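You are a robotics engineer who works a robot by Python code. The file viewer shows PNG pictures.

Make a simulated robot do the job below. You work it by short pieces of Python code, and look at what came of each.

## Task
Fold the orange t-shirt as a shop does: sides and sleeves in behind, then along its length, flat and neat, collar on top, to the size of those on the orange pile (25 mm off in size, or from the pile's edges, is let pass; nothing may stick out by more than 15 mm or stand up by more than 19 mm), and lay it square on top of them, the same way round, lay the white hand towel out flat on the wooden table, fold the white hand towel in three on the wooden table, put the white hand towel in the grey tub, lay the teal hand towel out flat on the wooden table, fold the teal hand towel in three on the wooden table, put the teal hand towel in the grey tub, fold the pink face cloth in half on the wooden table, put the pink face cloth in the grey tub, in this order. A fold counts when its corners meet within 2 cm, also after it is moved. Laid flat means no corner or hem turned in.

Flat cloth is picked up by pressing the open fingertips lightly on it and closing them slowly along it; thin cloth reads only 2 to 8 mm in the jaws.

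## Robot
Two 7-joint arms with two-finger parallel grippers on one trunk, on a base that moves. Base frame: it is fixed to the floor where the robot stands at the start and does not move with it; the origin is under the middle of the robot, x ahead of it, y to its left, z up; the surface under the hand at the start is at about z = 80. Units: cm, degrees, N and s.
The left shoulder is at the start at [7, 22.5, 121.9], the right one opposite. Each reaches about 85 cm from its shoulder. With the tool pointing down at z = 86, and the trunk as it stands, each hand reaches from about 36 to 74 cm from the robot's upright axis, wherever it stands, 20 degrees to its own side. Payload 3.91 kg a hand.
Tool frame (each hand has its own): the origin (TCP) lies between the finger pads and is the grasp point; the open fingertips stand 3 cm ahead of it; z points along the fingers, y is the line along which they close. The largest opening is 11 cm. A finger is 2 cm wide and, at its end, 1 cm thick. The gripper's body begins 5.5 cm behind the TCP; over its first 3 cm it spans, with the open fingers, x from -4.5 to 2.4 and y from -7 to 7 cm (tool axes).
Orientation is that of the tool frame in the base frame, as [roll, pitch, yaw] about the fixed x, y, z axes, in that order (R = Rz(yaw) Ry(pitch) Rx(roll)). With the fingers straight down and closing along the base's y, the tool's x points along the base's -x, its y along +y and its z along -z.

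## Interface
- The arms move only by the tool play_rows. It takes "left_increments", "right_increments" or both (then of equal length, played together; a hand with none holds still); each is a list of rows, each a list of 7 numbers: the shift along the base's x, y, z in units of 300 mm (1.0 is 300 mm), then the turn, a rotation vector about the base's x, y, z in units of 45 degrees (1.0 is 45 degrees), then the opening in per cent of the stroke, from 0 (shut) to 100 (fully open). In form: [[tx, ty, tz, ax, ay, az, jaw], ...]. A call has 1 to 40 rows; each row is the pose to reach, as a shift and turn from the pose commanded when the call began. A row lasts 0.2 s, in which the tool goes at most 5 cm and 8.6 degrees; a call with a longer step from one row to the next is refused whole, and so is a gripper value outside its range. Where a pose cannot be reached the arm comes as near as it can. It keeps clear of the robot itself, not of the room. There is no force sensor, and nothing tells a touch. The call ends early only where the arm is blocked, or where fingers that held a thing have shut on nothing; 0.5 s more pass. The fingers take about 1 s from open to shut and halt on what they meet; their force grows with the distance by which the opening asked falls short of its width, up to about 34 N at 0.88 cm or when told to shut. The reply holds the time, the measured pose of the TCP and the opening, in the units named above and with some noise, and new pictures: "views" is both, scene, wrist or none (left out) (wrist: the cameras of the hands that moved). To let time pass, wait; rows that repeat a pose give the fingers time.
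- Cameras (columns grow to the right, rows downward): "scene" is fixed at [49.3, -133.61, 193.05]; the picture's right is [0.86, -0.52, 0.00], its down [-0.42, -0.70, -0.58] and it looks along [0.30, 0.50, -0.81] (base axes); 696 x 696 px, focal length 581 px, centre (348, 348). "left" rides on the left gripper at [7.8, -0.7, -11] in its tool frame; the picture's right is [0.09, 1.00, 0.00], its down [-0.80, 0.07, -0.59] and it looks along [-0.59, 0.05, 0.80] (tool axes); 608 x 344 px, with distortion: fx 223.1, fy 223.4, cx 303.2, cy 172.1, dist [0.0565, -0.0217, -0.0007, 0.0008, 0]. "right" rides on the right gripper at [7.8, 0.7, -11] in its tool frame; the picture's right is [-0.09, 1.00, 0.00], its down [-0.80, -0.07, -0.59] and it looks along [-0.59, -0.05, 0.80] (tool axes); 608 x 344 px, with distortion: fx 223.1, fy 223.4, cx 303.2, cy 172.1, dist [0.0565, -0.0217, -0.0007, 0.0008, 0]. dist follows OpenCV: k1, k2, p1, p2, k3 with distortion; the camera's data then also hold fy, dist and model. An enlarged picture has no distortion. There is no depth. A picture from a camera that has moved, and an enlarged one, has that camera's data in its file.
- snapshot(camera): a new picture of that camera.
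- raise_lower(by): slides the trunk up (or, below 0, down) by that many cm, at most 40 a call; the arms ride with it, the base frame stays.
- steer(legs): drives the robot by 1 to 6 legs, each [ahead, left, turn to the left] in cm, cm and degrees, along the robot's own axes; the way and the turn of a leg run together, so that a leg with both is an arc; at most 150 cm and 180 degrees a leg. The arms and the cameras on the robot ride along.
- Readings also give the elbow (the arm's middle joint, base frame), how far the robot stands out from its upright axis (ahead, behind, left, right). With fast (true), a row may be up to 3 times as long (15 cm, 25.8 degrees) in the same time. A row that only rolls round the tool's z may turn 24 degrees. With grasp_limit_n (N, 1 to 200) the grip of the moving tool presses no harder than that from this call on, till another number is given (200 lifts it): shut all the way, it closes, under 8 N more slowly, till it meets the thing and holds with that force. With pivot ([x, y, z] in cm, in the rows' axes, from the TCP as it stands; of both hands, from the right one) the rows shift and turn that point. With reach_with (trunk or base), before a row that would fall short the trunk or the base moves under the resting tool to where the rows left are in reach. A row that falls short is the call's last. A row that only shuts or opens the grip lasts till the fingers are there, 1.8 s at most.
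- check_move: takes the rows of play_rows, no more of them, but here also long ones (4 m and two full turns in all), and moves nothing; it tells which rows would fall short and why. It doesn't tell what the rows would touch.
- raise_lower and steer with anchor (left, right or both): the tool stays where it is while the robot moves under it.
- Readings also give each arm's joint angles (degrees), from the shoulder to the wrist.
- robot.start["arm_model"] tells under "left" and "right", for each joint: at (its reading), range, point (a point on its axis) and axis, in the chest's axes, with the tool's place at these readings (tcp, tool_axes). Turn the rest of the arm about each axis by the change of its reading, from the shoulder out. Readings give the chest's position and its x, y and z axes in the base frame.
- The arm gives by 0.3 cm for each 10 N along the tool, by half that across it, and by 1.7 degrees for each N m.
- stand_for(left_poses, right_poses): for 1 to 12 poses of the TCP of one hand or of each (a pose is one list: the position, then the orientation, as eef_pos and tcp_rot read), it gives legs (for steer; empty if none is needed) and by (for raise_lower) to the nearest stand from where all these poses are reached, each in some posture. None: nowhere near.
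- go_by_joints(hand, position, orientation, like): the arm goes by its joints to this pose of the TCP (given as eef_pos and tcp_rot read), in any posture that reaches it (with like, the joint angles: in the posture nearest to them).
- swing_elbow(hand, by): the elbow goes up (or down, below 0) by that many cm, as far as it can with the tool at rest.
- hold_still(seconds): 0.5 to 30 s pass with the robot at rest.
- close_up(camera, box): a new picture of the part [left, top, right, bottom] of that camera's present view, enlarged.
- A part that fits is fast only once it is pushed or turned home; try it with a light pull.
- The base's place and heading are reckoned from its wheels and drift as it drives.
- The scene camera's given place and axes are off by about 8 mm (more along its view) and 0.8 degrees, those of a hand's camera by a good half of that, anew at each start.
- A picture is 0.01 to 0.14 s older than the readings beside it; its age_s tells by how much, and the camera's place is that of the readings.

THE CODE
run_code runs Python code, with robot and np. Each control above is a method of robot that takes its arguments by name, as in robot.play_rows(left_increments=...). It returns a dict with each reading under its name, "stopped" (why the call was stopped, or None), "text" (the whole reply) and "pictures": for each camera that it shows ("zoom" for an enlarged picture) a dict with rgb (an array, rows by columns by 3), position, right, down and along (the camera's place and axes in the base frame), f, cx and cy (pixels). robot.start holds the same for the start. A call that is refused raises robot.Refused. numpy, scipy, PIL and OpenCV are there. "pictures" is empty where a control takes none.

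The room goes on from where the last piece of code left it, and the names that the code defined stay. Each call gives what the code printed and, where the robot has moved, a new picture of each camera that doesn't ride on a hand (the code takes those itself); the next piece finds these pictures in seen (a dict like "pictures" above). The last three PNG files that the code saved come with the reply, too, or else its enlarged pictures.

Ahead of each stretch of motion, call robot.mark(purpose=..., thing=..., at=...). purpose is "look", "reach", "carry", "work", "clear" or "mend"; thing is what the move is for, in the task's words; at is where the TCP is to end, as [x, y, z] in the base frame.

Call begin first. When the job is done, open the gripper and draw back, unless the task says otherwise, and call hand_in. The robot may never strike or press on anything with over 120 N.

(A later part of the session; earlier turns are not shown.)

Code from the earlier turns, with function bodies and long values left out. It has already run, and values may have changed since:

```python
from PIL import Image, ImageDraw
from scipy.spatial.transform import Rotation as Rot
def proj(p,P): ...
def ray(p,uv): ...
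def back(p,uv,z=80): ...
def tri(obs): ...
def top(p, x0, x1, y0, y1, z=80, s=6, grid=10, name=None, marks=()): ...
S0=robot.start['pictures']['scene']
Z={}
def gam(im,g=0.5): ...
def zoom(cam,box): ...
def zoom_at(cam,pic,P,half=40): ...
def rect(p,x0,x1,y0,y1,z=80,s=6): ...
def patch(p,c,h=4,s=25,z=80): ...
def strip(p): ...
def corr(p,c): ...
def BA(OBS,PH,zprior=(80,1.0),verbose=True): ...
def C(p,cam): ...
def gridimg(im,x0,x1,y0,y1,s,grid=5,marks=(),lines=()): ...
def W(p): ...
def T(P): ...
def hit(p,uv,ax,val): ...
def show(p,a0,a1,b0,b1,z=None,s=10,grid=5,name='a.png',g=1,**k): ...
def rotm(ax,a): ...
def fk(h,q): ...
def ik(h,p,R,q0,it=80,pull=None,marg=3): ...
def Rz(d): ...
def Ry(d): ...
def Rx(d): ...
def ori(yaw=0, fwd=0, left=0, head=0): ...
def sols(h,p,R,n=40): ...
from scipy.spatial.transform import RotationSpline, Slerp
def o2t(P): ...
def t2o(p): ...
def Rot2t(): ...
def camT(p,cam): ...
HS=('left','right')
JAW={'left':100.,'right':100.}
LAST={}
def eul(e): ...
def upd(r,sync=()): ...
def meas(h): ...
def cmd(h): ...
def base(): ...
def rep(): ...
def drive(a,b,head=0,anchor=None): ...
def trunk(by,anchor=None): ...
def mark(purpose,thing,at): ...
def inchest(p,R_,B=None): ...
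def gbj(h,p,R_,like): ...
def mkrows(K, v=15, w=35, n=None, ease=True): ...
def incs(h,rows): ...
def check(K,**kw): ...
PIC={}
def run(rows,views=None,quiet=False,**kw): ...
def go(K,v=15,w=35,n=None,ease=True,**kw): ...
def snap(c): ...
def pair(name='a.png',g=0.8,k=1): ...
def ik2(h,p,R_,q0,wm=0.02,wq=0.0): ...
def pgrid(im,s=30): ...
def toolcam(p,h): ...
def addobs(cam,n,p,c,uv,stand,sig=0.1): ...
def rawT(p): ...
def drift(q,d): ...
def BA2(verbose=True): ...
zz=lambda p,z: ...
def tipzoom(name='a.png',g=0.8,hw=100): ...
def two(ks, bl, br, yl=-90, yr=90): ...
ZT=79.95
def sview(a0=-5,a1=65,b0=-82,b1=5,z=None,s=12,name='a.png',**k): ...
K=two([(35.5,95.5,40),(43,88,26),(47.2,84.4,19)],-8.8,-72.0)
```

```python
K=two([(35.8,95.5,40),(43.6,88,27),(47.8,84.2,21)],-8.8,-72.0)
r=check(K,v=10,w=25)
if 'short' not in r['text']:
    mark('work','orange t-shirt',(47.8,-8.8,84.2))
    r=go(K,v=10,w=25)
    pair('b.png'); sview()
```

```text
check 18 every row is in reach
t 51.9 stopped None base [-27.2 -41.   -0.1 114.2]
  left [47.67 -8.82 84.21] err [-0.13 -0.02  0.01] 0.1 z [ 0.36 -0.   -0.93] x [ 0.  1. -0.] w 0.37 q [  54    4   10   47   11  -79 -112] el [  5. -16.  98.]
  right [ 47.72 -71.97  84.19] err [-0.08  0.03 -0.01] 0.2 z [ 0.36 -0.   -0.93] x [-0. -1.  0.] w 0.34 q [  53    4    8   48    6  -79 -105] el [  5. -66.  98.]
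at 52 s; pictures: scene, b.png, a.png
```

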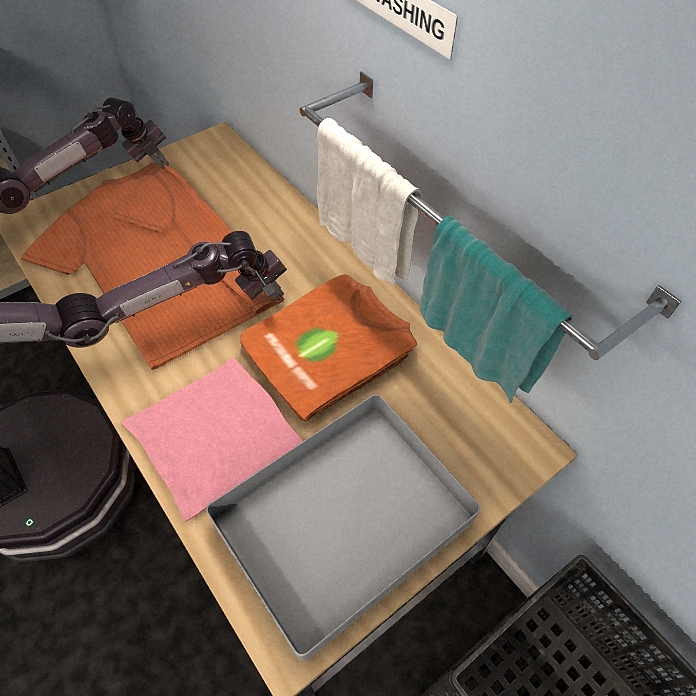

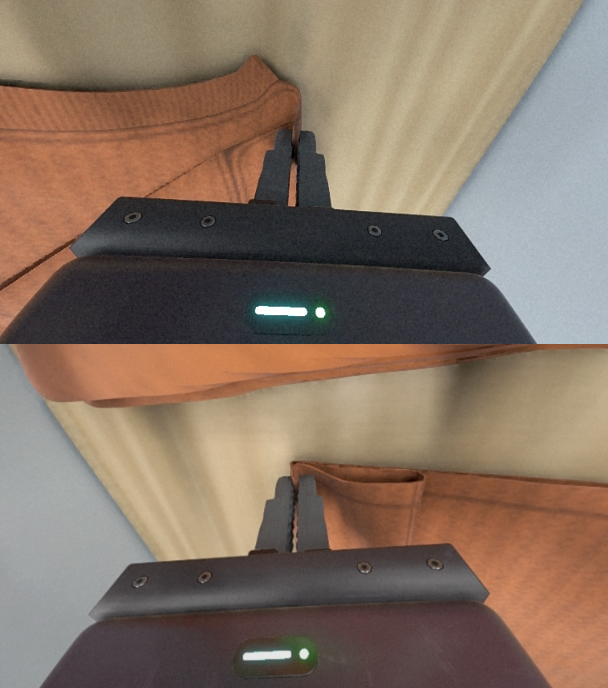

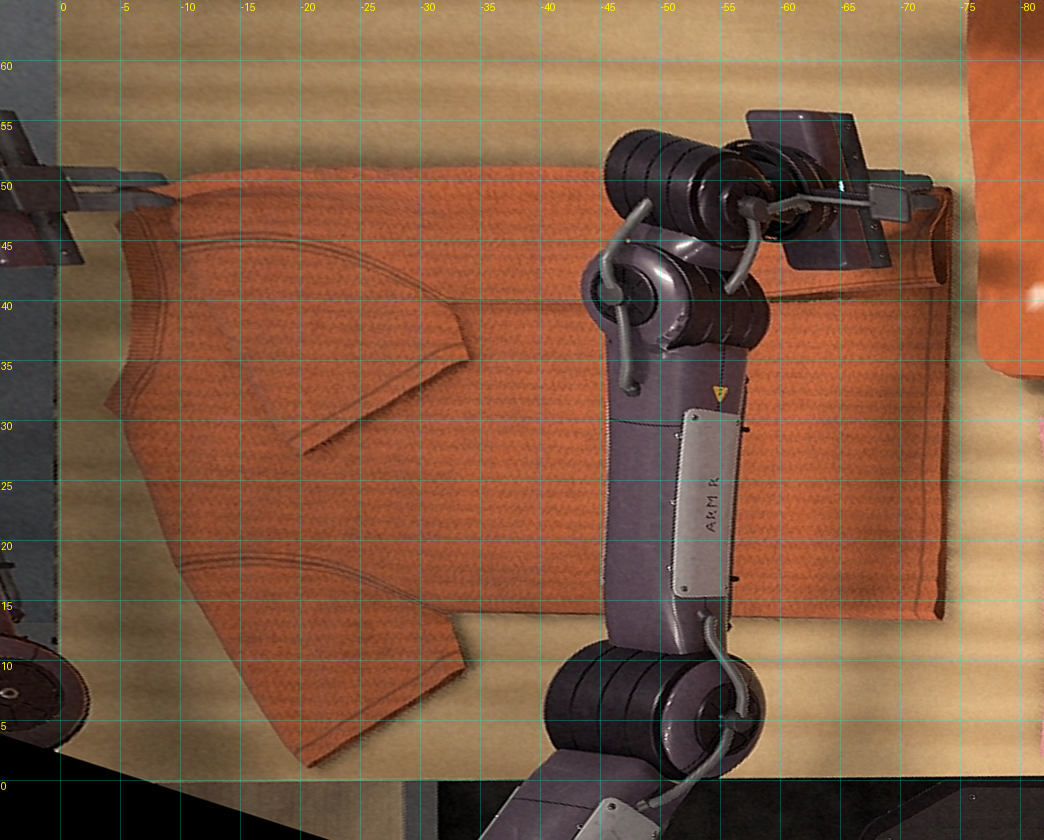

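```python
mark('clear','orange t-shirt',(47.8,-8.8,89))
r=go(two([(47.9,84.9,21,36)],-8.8,-72.0),n=5,ease=False,quiet=True)
K={'left':[((47.5,-8.8,89),ori(-90,20),40),((36,-10,95),ori(-90,17),40)],'right':[((47.5,-72,89),ori(90,20),40),((36,-72,95),ori(90,17),40)]}
r=check(K)
r=go(K,v=15)
pair('b.png'); sview()
```

```text
check 8 every row is in reach
t 55.3 stopped None base [-27.2 -41.   -0.1 114.2]
  left [ 35.82 -10.    95.03] err [-0.18 -0.    0.03] 0.2 z [ 0.29 -0.   -0.96] x [ 0.  1. -0.] w 4.39 q [  40    9    2   88   20 -112 -114] el [  1. -14.  93.]
  right [ 35.91 -71.9   94.96] err [-0.09  0.1  -0.04] 0.3 z [ 0.3  -0.   -0.96] x [-0. -1.  0.] w 4.45 q [  40    7    4   88   12 -111 -108] el [  1. -67.  93.]
at 55 s; pictures: scene, b.png, a.png
```

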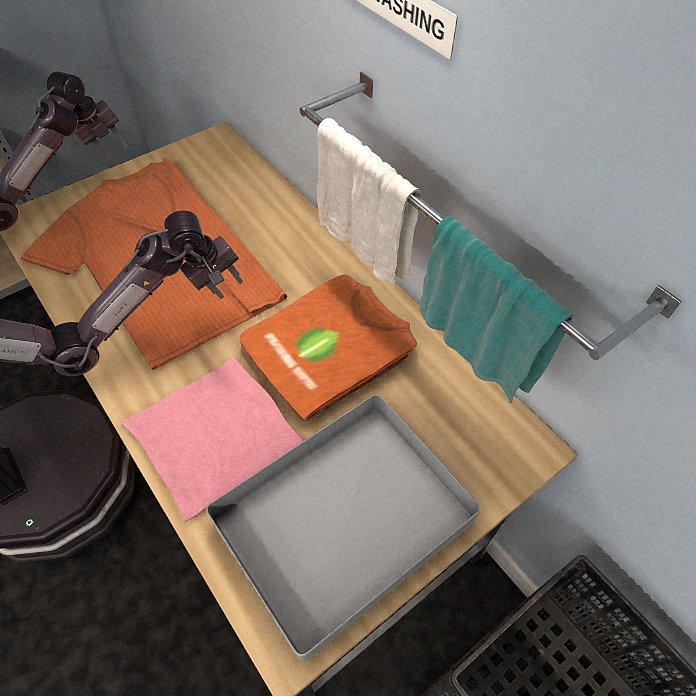

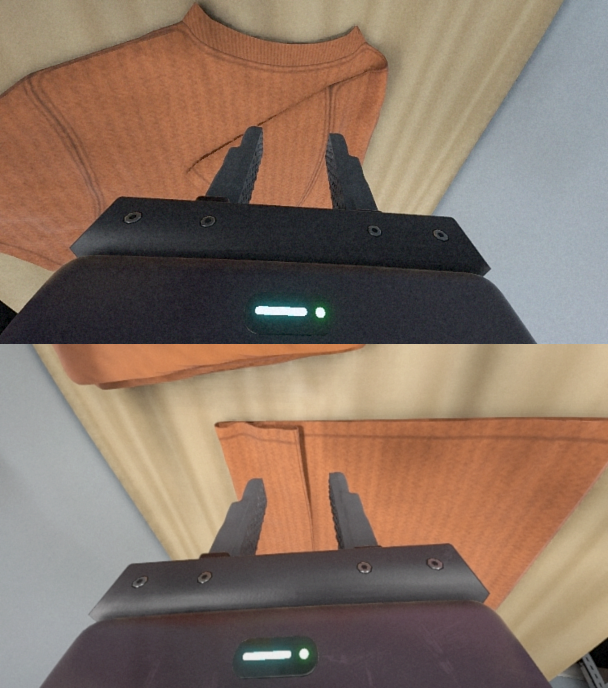

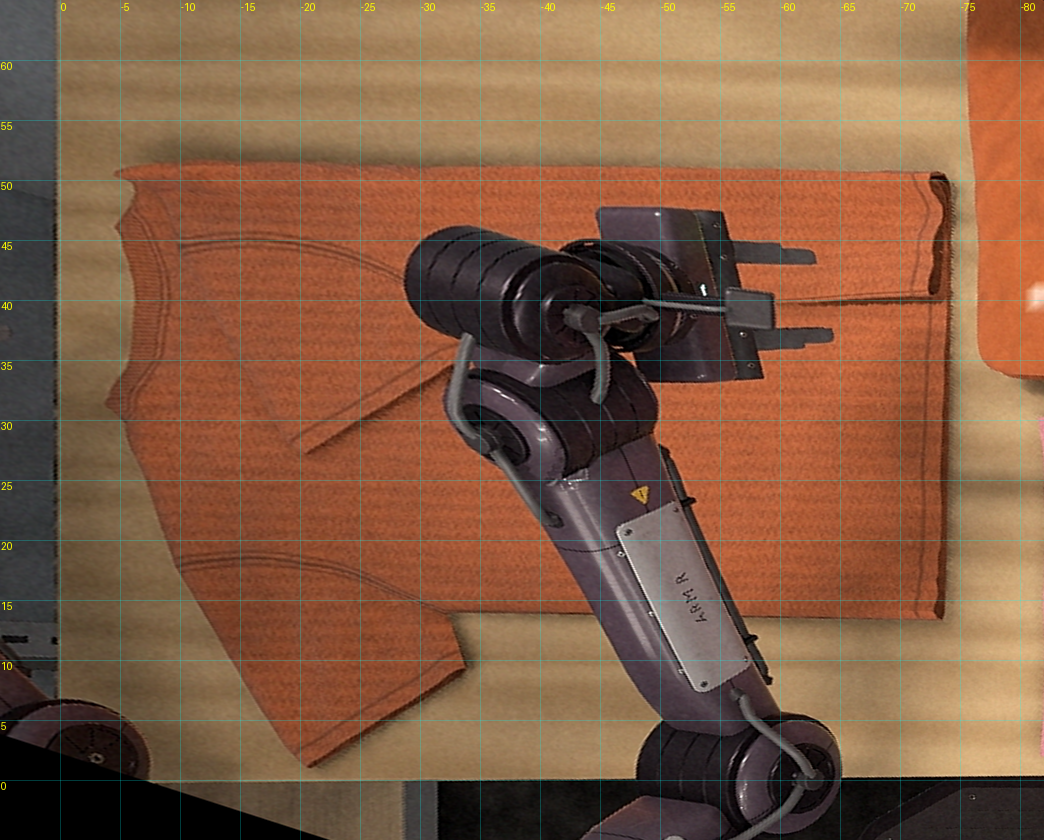

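```python
zl=zoom('left',[100,0,420,181]);zr=zoom('right',[150,0,450,170]);zs2=zoom('scene',[215,240,331,356])
a=show(camT(zl,'left'),22,56,-22,0,z=ZT+.7,s=20,name=None);b=show(camT(zr,'right'),22,56,-84,-62,z=ZT+.7,s=20,name=None)
Image.fromarray(np.hstack([np.array(a),np.array(b)])).save('a.png')
Image.fromarray(zs2['rgb']).save('b.png')
zp=zoom('scene',[232,260,432,460])
a=show(camT(zp,'scene'),30,70,-110,-76,z=85.0,s=16,name=None);b=show(camT(zr,'right'),30,70,-95,-76,z=85,s=16,name=None);c=show(camT(zl0:=Z['l1'],'left'),30,70,-110,-76,z=85,s=16,name=None)
Image.fromarray(np.hstack([np.array(a),np.array(b),np.array(c)])).save('c.png')
```

```text
at 55 s; pictures: a.png, b.png, c.png
```

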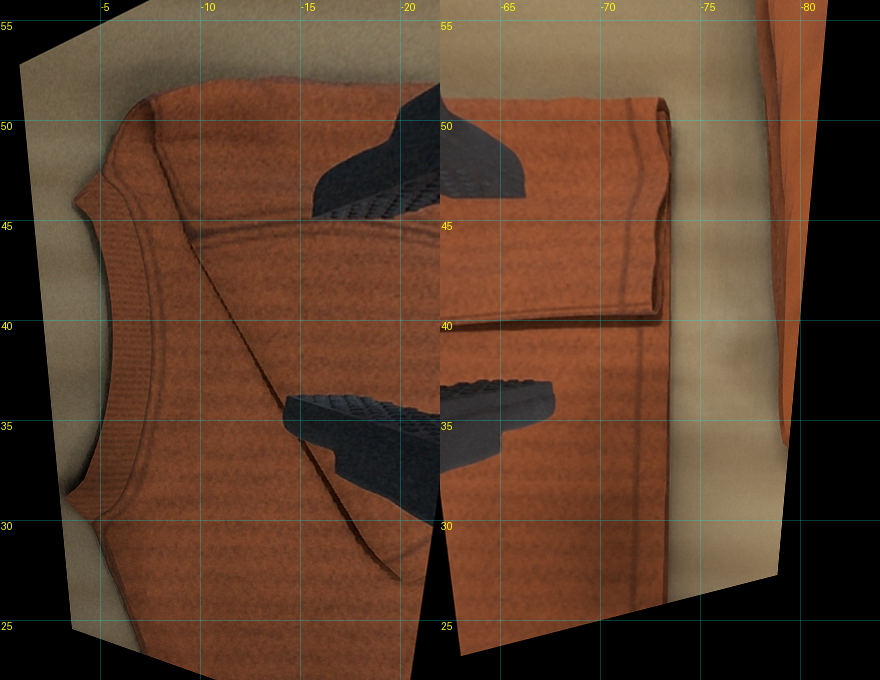

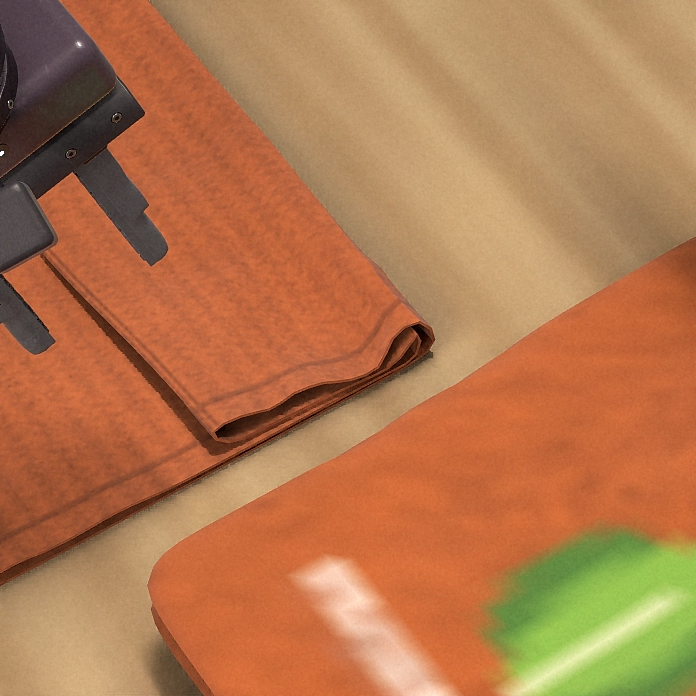

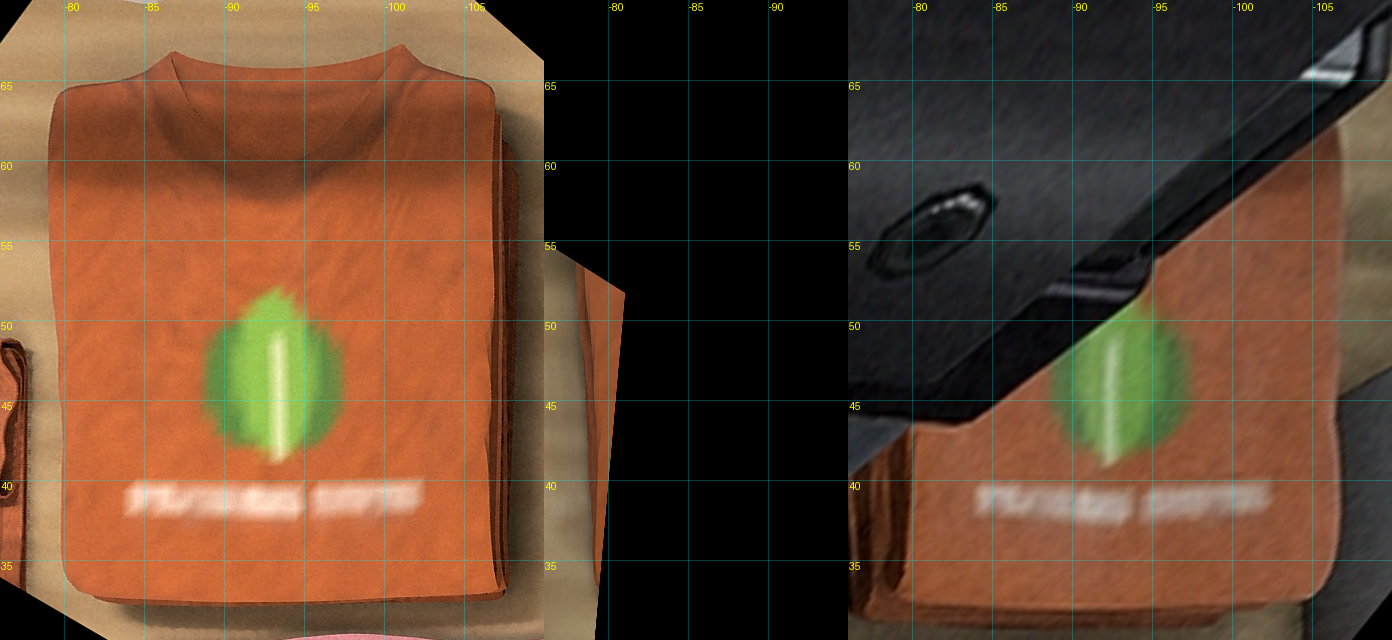

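```python
def scan(h,poses,B,q0=None,verbose=True):
    q=np.array(q0 if q0 is not None else LAST[h+'_joint angles'],float);out=[]
    for p,R_ in poses:
        q,e,P,mg=ik2(h,*inchest(p,R_,np.array(B,float)),q,wq=0.0005)
        el=Rz(B[2])@P[3]+np.array([B[0],B[1],B[3]]); out.append((q,e,mg,el))
        if verbose: print('  ',h,np.round(p,1),q.round().astype(int),'err',round(e,1),'marg',round(mg),'el',el.round())
    return out
for H in (124,130):
    print(H)
    scan('left',[((5,-21.5,90),ori(-90,8)),((5,-21.5,83),ori(-90)),((12,-21.5,93),ori(-90,12)),((23.6,-21.5,98),ori(-90,15)),((40,-21.5,84.5),ori(-90,5))],(-27.2,-41,0,H))
    scan('right',[((16,-71.7,90),ori(90,5)),((16,-71.7,83),ori(90)),((23,-71.7,88),ori(90)),((29,-71.7,84.5),ori(90,0))],(-27.2,-41,0,H))
```

```text
124
   left [  5.  -21.5  90. ] [ -23   12  -12  139   13 -107  -86] err 0.0 marg 5 el [-30. -13.  96.]
   left [  5.  -21.5  83. ] [ -22    5   -8  126    5 -103  -85] err 0.0 marg 12 el [-30. -16.  96.]
   left [ 12.  -21.5  93. ] [  -9    3   -7  131    1 -110  -83] err 0.0 marg 5 el [-23. -17.  94.]
   left [ 23.6 -21.5  98. ] [  15    1   -6  113    1 -113  -86] err 0.0 marg 2 el [-11. -18.  96.]
   left [ 40.  -21.5  84.5] [ 46  -2  -2  46  -3 -86 -84] err 0.0 marg 21 el [  2. -19. 104.]
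   right [ 16.  -71.7  90. ] [   2    0   13  116    3 -113 -106] err 0.0 marg 2 el [-18. -64.  94.]
   right [ 16.  -71.7  83. ] [   0    1   12  105    3 -106 -104] err 0.0 marg 9 el [-18. -64.  94.]
   right [ 23.  -71.7  88. ] [  15    3   10   96    1 -111 -101] err 0.0 marg 4 el [-11. -65.  96.]
   right [ 29.  -71.7  84.5] [  25    4    9   77    1 -102 -100] err 0.0 marg 13 el [ -6. -66.  98.]
130
   left [  5.  -21.5  90. ] [-23  18 -20 130  35 -96 -98] err 0.0 marg 14 el [-30. -10. 103.]
   left [  5.  -21.5  83. ] [-22   8 -14 117  24 -94 -98] err 0.0 marg 21 el [-30. -15. 102.]
   left [ 12.  -21.5  93. ] [-13   8 -12 126  13 -99 -89] err 0.0 marg 16 el [-25. -15. 101.]
   left [ 23.6 -21.5  98. ] [   9    2   -7  110    5 -104  -88] err 0.0 marg 11 el [-14. -18. 101.]
   left [ 40.  -21.5  84.5] [ 48  -2  -3  31  -3 -75 -84] err 0.0 marg 21 el [  3. -19. 112.]
   right [ 16.  -71.7  90. ] [  -2    0   11  110    8 -103 -109] err 0.0 marg 12 el [-20. -64. 100.]
   right [ 16.  -71.7  83. ] [  -1    1   11   97    7  -96 -108] err 0.0 marg 19 el [-19. -64. 100.]
   right [ 23.  -71.7  88. ] [  13    3    9   89    4 -102 -104] err 0.0 marg 13 el [-12. -65. 101.]
   right [ 29.  -71.7  84.5] [  24    4    8   69    3  -93 -102] err 0.0 marg 22 el [ -7. -66. 104.]
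at 55 s; pictures: none, as the robot has not moved
```

```python
mark('reach','orange t-shirt',(4.8,-21.7,88))
r=trunk(15)
K={'left':[((18,-17,98),ori(-90,14),36),((4.8,-21.7,87),ori(-90,0),34)],'right':[((24,-71.8,98),ori(90,12),36),((16.2,-71.8,87),ori(90,0),34)]}
r=check(K,v=20)
r=go(K,v=20)
zl=zoom('left',[150,20,450,190]);zr=zoom('right',[150,20,450,190])
a=show(camT(zl,'left'),-3,17,-30,-12,z=ZT+.4,s=30,grid=2,name=None);b=show(camT(zr,'right'),8,28,-80,-62,z=ZT+.4,s=30,grid=2,name=None)
Image.fromarray(np.hstack([np.array(a),np.array(b)])).save('a.png')
```

```text
t 57.7 stopped None base [-27.2 -41.   -0.1 129.2]
  left [ 35.87 -10.01 109.99] err [0. 0. 0.] 0.0 z [ 0.29 -0.   -0.96] x [ 0.  1. -0.] w 4.39 q [  40    9    2   88   20 -112 -114] el [  1. -14. 108.]
  right [ 35.92 -71.95 109.91] err [0. 0. 0.] 0.0 z [ 0.3  -0.   -0.96] x [-0. -1.  0.] w 4.45 q [  40    6    4   88   12 -111 -107] el [  1. -67. 108.]
check 13 every row is in reach
t 61.3 stopped None base [-27.2 -41.   -0.1 129.2]
  left [  4.75 -21.66  87.01] err [-0.05  0.04  0.01] 0.4 z [-0.    0.01 -1.  ] x [-0.    1.    0.01] w 3.77 q [ -22   14  -17  126   27 -102  -96] el [-29. -12. 101.]
  right [ 16.13 -71.83  87.08] err [-0.07 -0.03  0.08] 0.3 z [-0.01  0.   -1.  ] x [ 0. -1. -0.] w 3.84 q [  -1    2    9  105   10 -105 -109] el [-19. -65.  99.]
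at 61 s; pictures: scene, a.png
```

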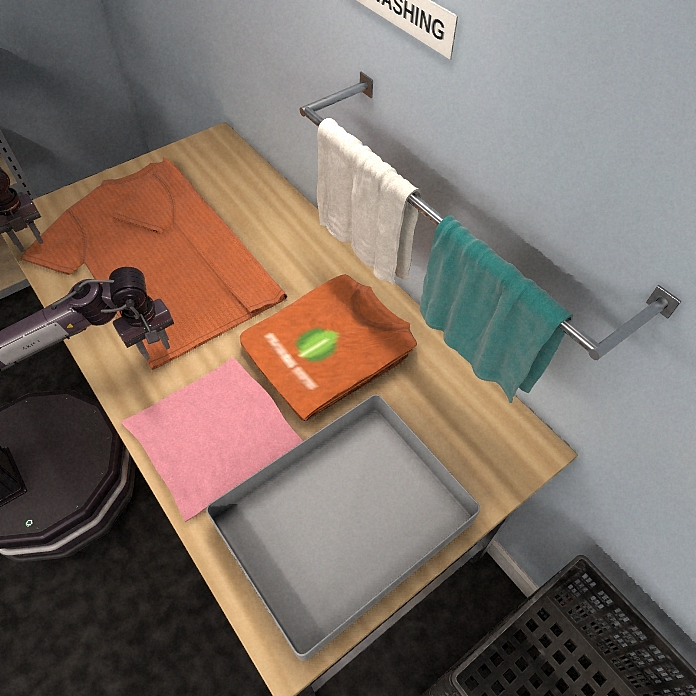

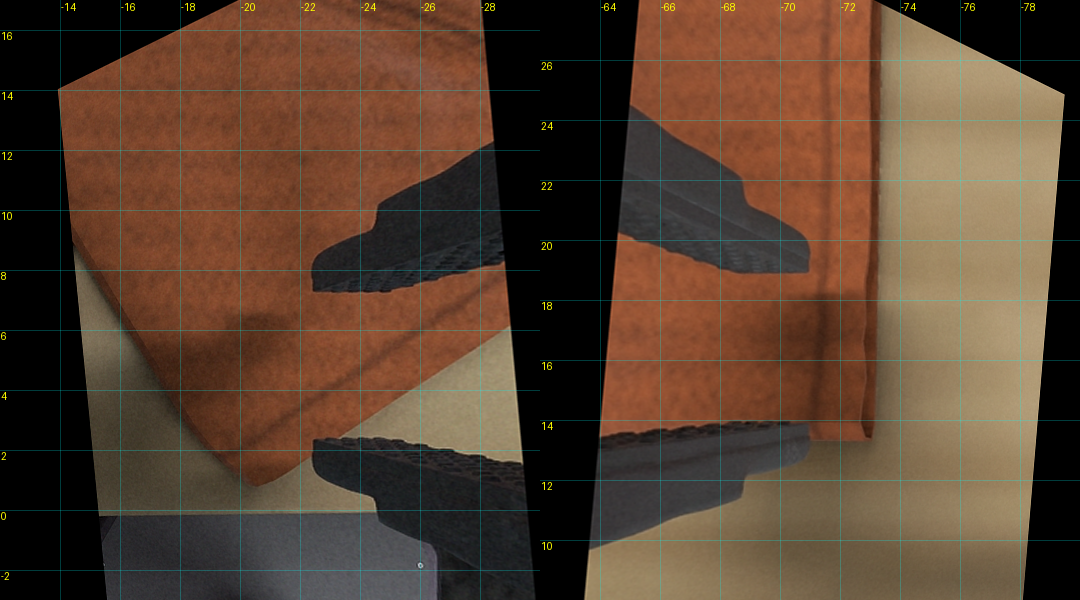

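```python
mark('reach','orange t-shirt',(4.1,-20.7,83))
r=go({'left':[((4.1,-20.7,84.5),),((4.1,-20.7,83.0),)],'right':[((16.1,-71.5,84.5),),((16.1,-71.5,83.0),)]},v=6)
def pinch(shift,n=8,**kw):
    # close slowly; the hands shift a little later than the order, as the fingers start late
    rows={}
    for h,s in shift.items():
        p,R_=cmd(h);j0=JAW[h]
        rows[h]=[(p+np.array(s,float)*np.clip((i+1-0.7)/(n*0.9),0,1),R_,j0*max(0,1-(i+1)/n)) for i in range(n+1)]
    return run(rows,**kw)
r=pinch({'left':(1.6,0,0),'right':(1.6,0,0)})
tipzoom()
```

```text
t 63.4 stopped None base [-27.2 -41.   -0.1 129.2]
  left [  4.05 -20.65  83.26] err [-0.05  0.05  0.26] 0.3 z [ 0.    0.01 -1.  ] x [-0.    1.    0.01] w 3.77 q [ -26    9  -13  121   27  -95 -101] el [-31. -14. 102.]
  right [ 16.   -71.49  83.23] err [-0.1   0.01  0.23] 0.1 z [-0. -0. -1.] x [ 0. -1.  0.] w 3.74 q [  -2    1    9  100   10  -98 -109] el [-19. -64.  99.]
t 65.8 stopped None base [-27.2 -41.   -0.1 129.2]
  left [  5.59 -20.65  83.25] err [-0.11  0.05  0.25] 0.1 z [ 0.  0. -1.] x [-0.  1.  0.] w 0.2 q [ -23    8  -12  119   26  -96 -101] el [-29. -15. 101.]
  right [ 17.55 -71.54  83.25] err [-0.15 -0.04  0.25] 0.3 z [-0.    0.01 -1.  ] x [ 0.   -1.   -0.01] w 0.48 q [   1    1    9   97   10  -98 -109] el [-18. -65.  99.]
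at 66 s; pictures: scene, a.png
```

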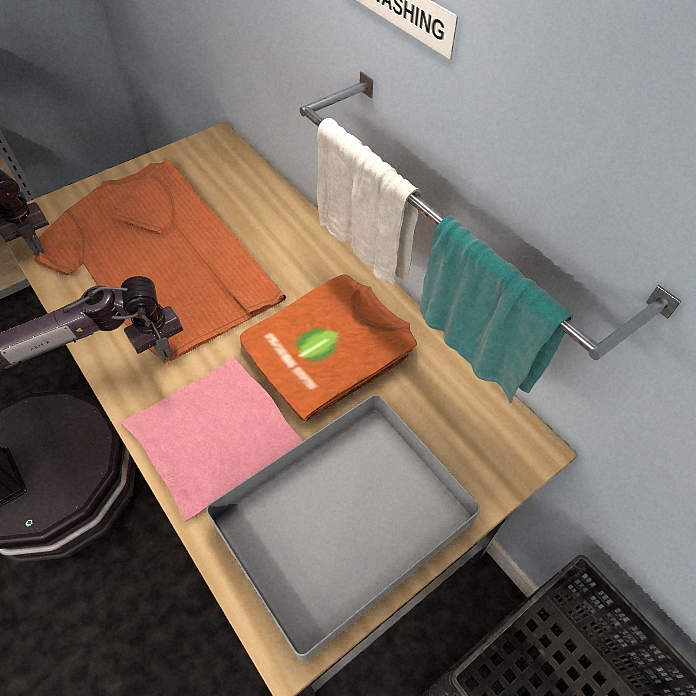

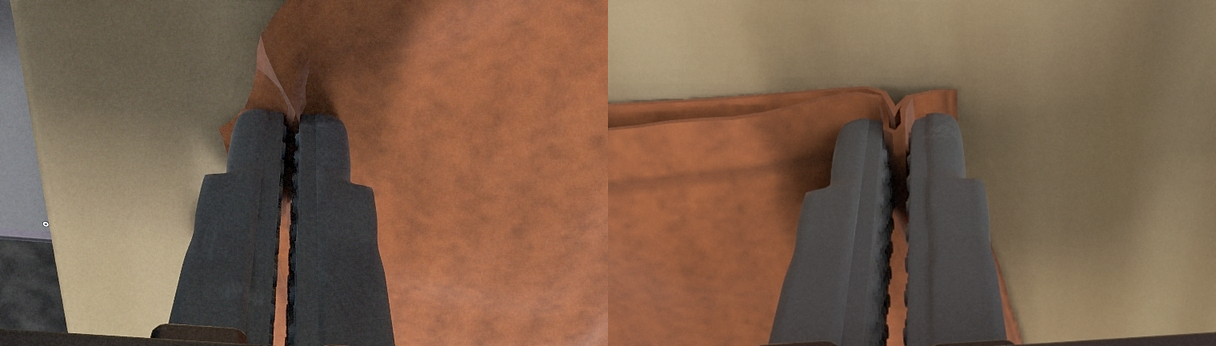

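```python
def tcp(tip,R_): return np.array(tip,float)-3*R_[:,2]
def arc(p0,p1,hgt,Rf,n=8):
    ks=[]
    for i in range(1,n+1):
        th=np.pi*i/n;s=(1-np.cos(th))/2
        tip=np.array(p0)*(1-s)+np.array(p1)*s+np.array([0,0,hgt*np.sin(th)]);R_=Rf(i/n);ks.append((tcp(tip,R_),R_))
    return ks
K={'left':arc((5.7,-20.7,80.2),(41.2,-20.7,82.0),14.5,lambda s:ori(-90,np.interp(s,[0,.45,1],[0,13,6]))),
   'right':arc((17.7,-71.5,80.2),(28.5,-71.5,81.5),4.2,lambda s:ori(90,np.interp(s,[0,.3,1],[0,0,-12])))}
r=check(K,v=12)
if 'short' not in r['text']:
    mark('work','orange t-shirt',K['left'][-1][0])
    r=go(K,v=12)
    pair('b.png'); sview(10,60,-82,2,z=ZT+1)
```

```text
check 24 every row is in reach
t 73.0 stopped None base [-27.2 -41.   -0.1 129.2]
  left [ 40.89 -20.68  84.92] err [ 0.    0.02 -0.06] 0.5 z [ 0.11  0.   -0.99] x [0. 1. 0.] w 0.2 q [  45   -4    1   39   17  -77 -104] el [  3. -21. 110.]
  right [ 29.11 -71.61  84.56] err [-0.01 -0.11  0.13] 0.3 z [-0.21  0.01 -0.98] x [-0.   -1.   -0.01] w 0.48 q [  31    6    3   60   10 -103 -106] el [ -3. -67. 105.]
at 73 s; pictures: scene, b.png, a.png
```

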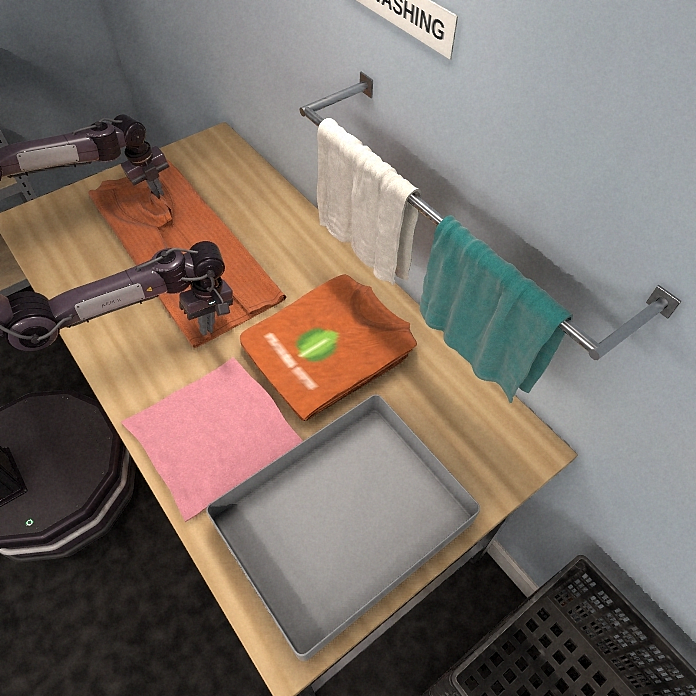

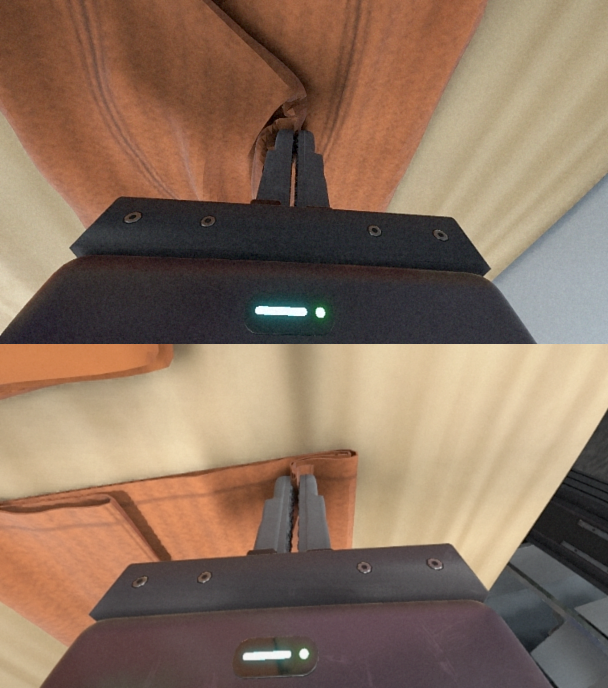

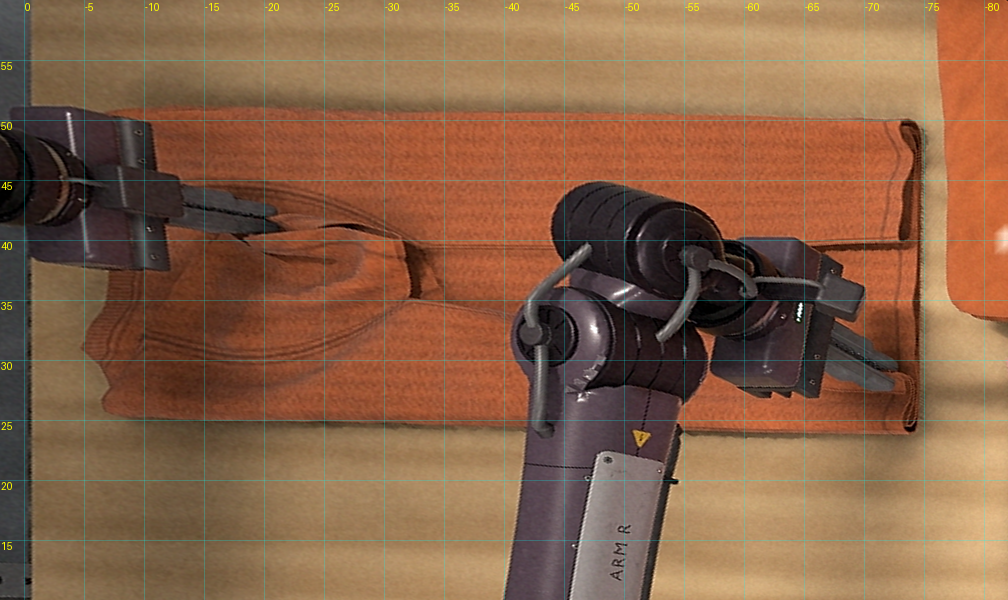

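```python
pl,Rl=cmd('left');pr,Rr=cmd('right')
mark('clear','orange t-shirt',(42,-20.7,92))
K={'left':[(pl+[0.3,0,0.1],ori(-90,7),14),(pl+[2.0,0,0.6],ori(-90,11),42),(pl+[2.6,0,3],ori(-90,12),45),(pl+[1,0,8],ori(-90,12),45)],
   'right':[(pr+[0.2,0,0.1],Rr,14),(pr+[2.0,0,0.6],Rr,42),(pr+[2.6,0,3],ori(90,-8),45),(pr+[2,0,8],ori(90,0),45)]}
rows={h:[] for h in HS}
for h in HS:
    p0,R0=cmd(h);ks=[(p0,R0,0)]+K[h]
    for (pa,Ra,ja),(pb,Rb,jb),n in zip(ks[:-1],ks[1:],(3,4,2,3)):
        for i in range(1,n+1): rows[h].append((pa+(pb-pa)*i/n,Slerp([0,1],Rot.from_matrix([Ra,Rb]))(i/n).as_matrix(),ja+(jb-ja)*i/n))
print(robot.check_move(**{h+'_increments':incs(h,rows[h]) for h in HS})['text'])
r=run(rows)
pair('b.png',k=1.5); sview(10,60,-82,2,z=ZT+1)
```

```text
every row is in reach
t 76.8 stopped None base [-27.2 -41.   -0.1 129.2]
  left [ 41.85 -20.67  92.97] err [-0.04  0.03 -0.01] 0.2 z [ 0.2   0.   -0.98] x [0. 1. 0.] w 4.9 q [  42   -3   -3   56   18  -87 -104] el [  2. -20. 108.]
  right [ 31.09 -71.52  92.58] err [-0.03 -0.02  0.15] 0.5 z [-0.    0.01 -1.  ] x [ 0.   -1.   -0.01] w 4.96 q [  28    5    5   78    9 -106 -106] el [ -4. -66. 104.]
at 77 s; pictures: scene, b.png, a.png
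```

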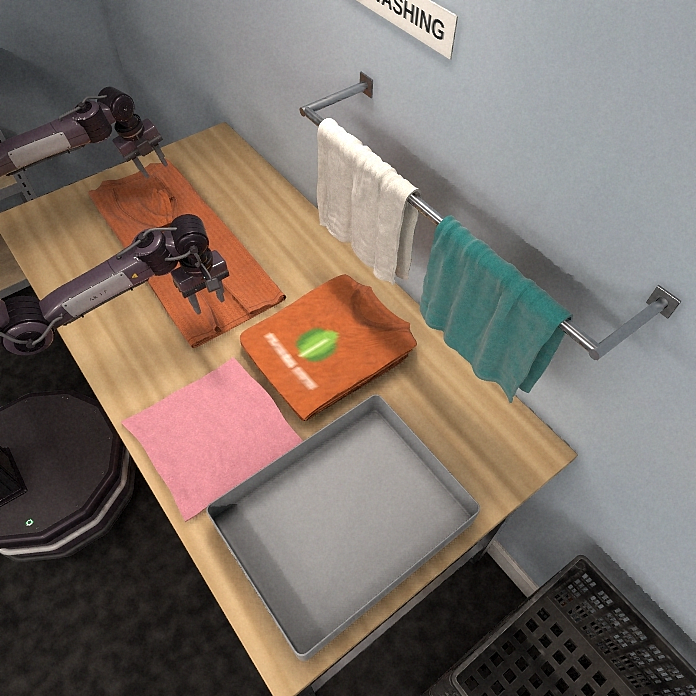

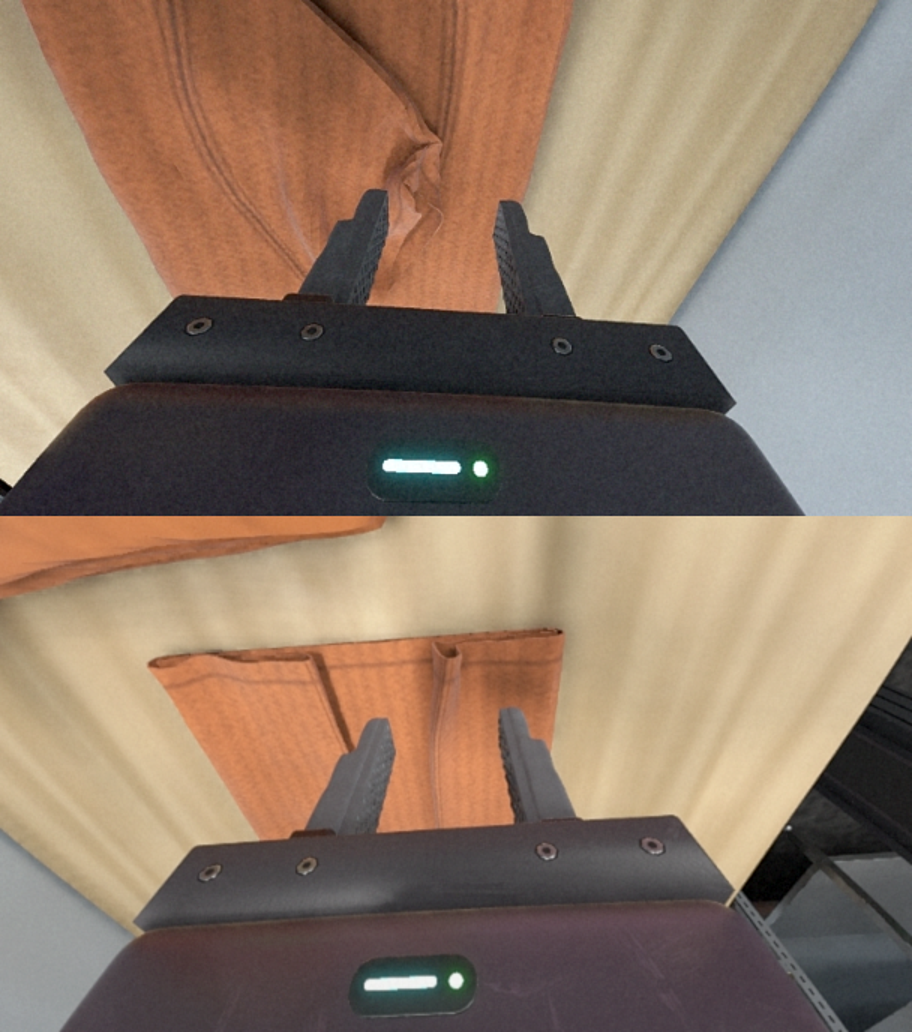

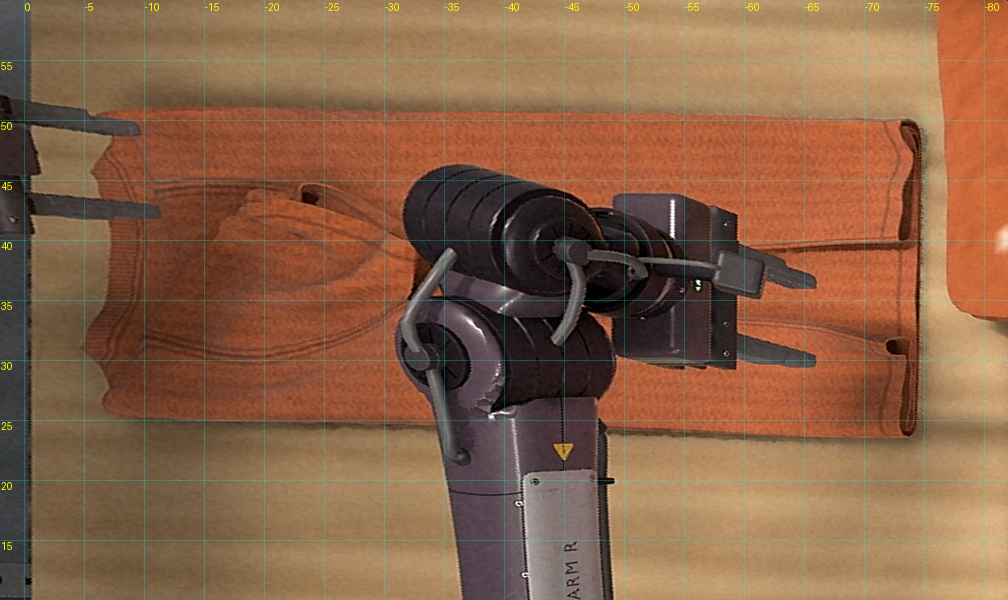

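```python
zl=zoom('left',[200,50,400,200]);zr=zoom('right',[230,50,420,160])
Image.fromarray(np.hstack([gam(zl['rgb'],.8),gam(zr['rgb'],.8)])).save('a.png')
z1=zoom('scene',[85,150,201,266]);z2=zoom('scene',[180,260,296,376])
Image.fromarray(z1['rgb']).save('b.png');Image.fromarray(z2['rgb']).save('c.png')
```

```text
at 77 s; pictures: a.png, b.png, c.png
```

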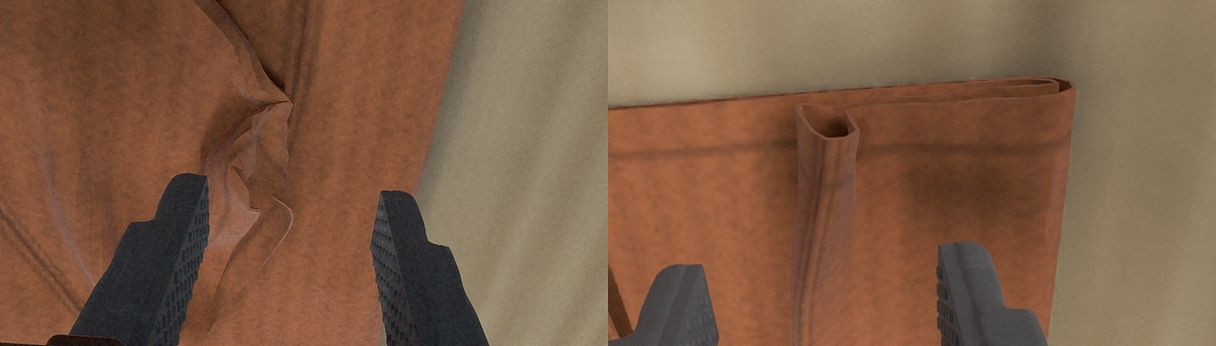

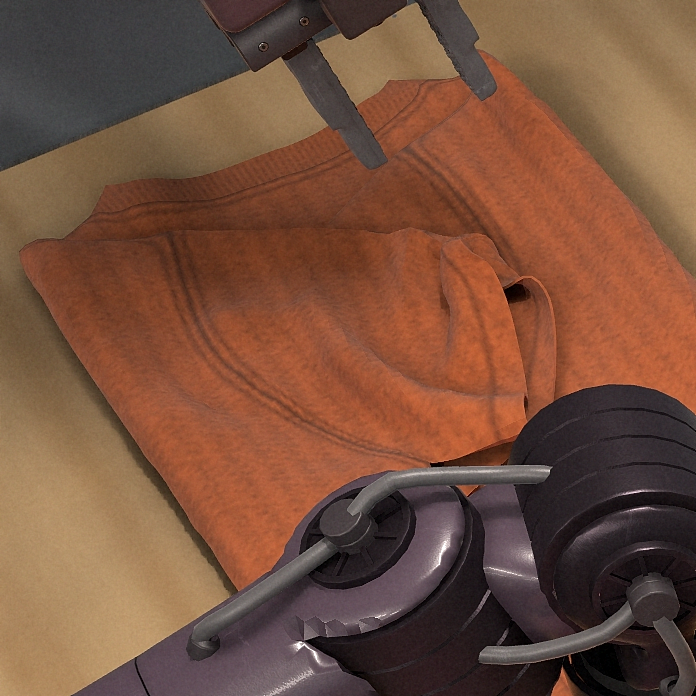

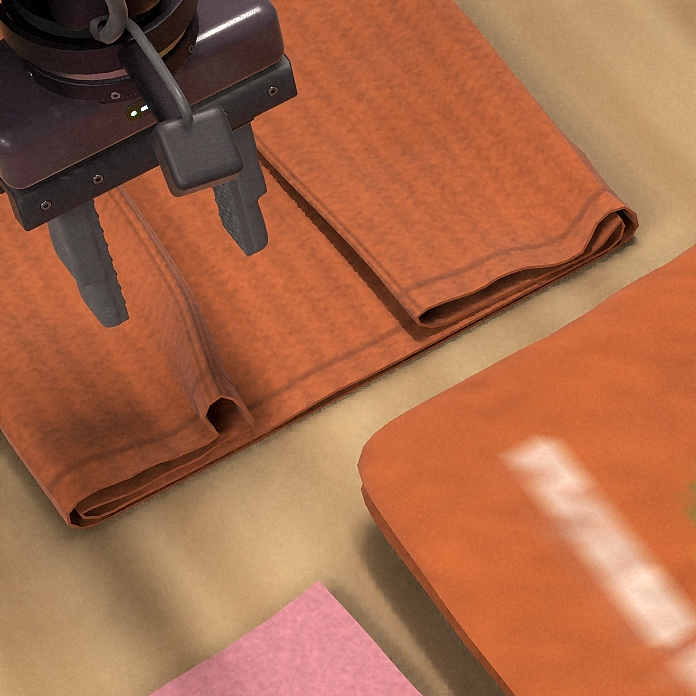

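```python
ql=camT(zl,'left');q1=camT(z1,'scene');qr=camT(zr,'right');q2=camT(z2,'scene')
print('cuff loop',tri([(ql,(291,210)),(q1,(545,290))]))
print('cuff top a',tri([(ql,(237,168)),(q1,(443,248))]))
print('cuff top b',tri([(ql,(260,208)),(q1,(490,262))]))
print('hem roll',tri([(qr,(830-608,137)),(q2,(222,398))]))
print('near corner',tri([(qr,(1074-608,86)),(q2,(67,520))]))
ims=[]
for z in (81,82,83):
    ims.append(np.vstack([np.array(show(ql,34,50,-30,-12,z=z,s=20,grid=2,name=None,g=.8)),np.array(show(q1,34,50,-30,-12,z=z,s=20,grid=2,name=None))]))
Image.fromarray(np.hstack(ims)).save('a.png')
zl2=zoom('left',[0,0,608,344])
```

```text
cuff loop (array([ 44.37907045, -25.25096961,  81.64001993]), [0.1, 0.1])
cuff top a (array([ 41.37698907, -22.11905696,  83.65980024]), [0.08, 0.08])
cuff top b (array([ 42.58544009, -24.11164677,  83.46259829]), [0.09, 0.09])
hem roll (array([ 31.08039489, -72.5532485 ,  81.95250997]), [0.15, 0.15])
near corner (array([ 23.55694632, -73.06996644,  80.58022585]), [0.16, 0.16])
at 77 s; pictures: a.png
```

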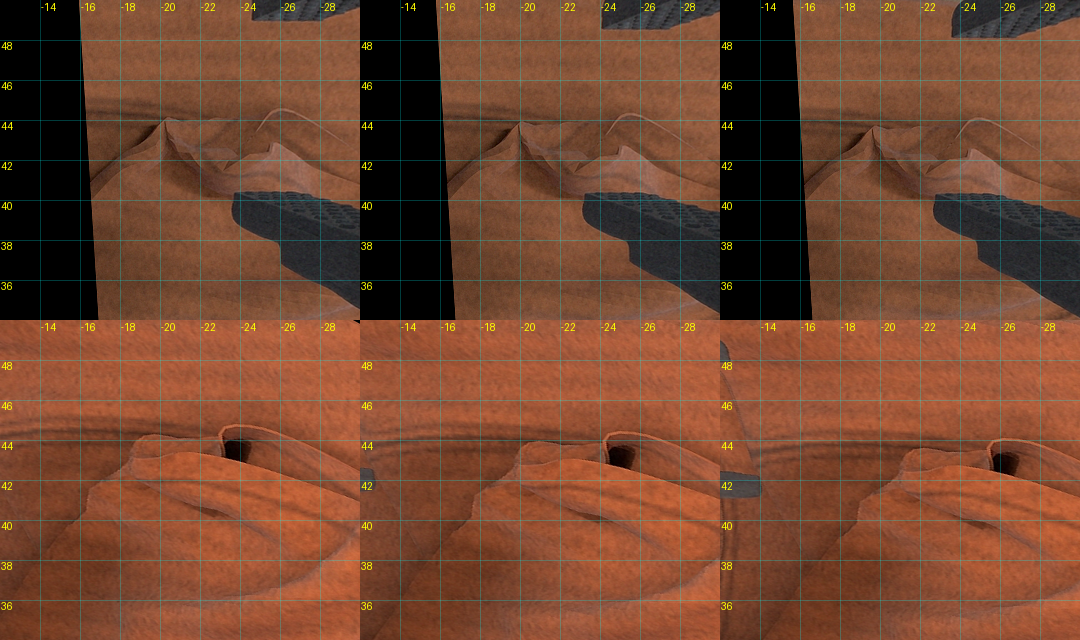

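```python
def kt(tip,R_,j=None): return (tcp(tip,R_),R_,j)
K={'left':[kt((37,-21.8,85),ori(-90,10),8),kt((37.5,-21.8,81.5),ori(-90,12),5),kt((41,-21.8,81.35),ori(-90,15)),kt((46.5,-21.8,81.4),ori(-90,24)),kt((47,-21.8,84),ori(-90,24)),kt((44,-21,90),ori(-90,18))],
   'right':[kt((27,-72,85),ori(90,0),8),kt((27.3,-72,81.0),ori(90,0),5),kt((30,-72,80.8),ori(90,0)),kt((34,-72,80.75),ori(90,0)),kt((34.6,-72,83.5),ori(90,0)),kt((34,-72,89),ori(90,3))]}
r=check(K,v=7)
if 'short' not in r['text']:
    mark('mend','orange t-shirt',K['left'][3][0])
    r=go(K,v=7)
    zl=zoom('left',[180,30,420,170]);zr=zoom('right',[180,30,420,170])
    Image.fromarray(np.hstack([gam(zl['rgb'],.8),gam(zr['rgb'],.8)])).save('b.png')
    z1=zoom('scene',[85,150,201,266]);Image.fromarray(z1['rgb']).save('c.png')
    sview(10,60,-82,2,z=ZT+1)
```

```text
check 24 every row is in reach
t 82.1 stopped None base [-27.2 -41.   -0.1 129.1]
  left [ 43.04 -21.    92.87] err [-0.03  0.    0.02] 0.2 z [ 0.31  0.   -0.95] x [0. 1. 0.] w 0.48 q [  40   -4   -2   59   17  -80 -104] el [  1. -21. 108.]
  right [ 33.81 -72.01  92.08] err [-0.04 -0.01  0.08] 0.2 z [ 0.05 -0.   -1.  ] x [ 0. -1.  0.] w 0.54 q [  32    5    6   72    6 -101 -104] el [ -3. -66. 105.]
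at 82 s; pictures: scene, b.png, c.png, a.png
```

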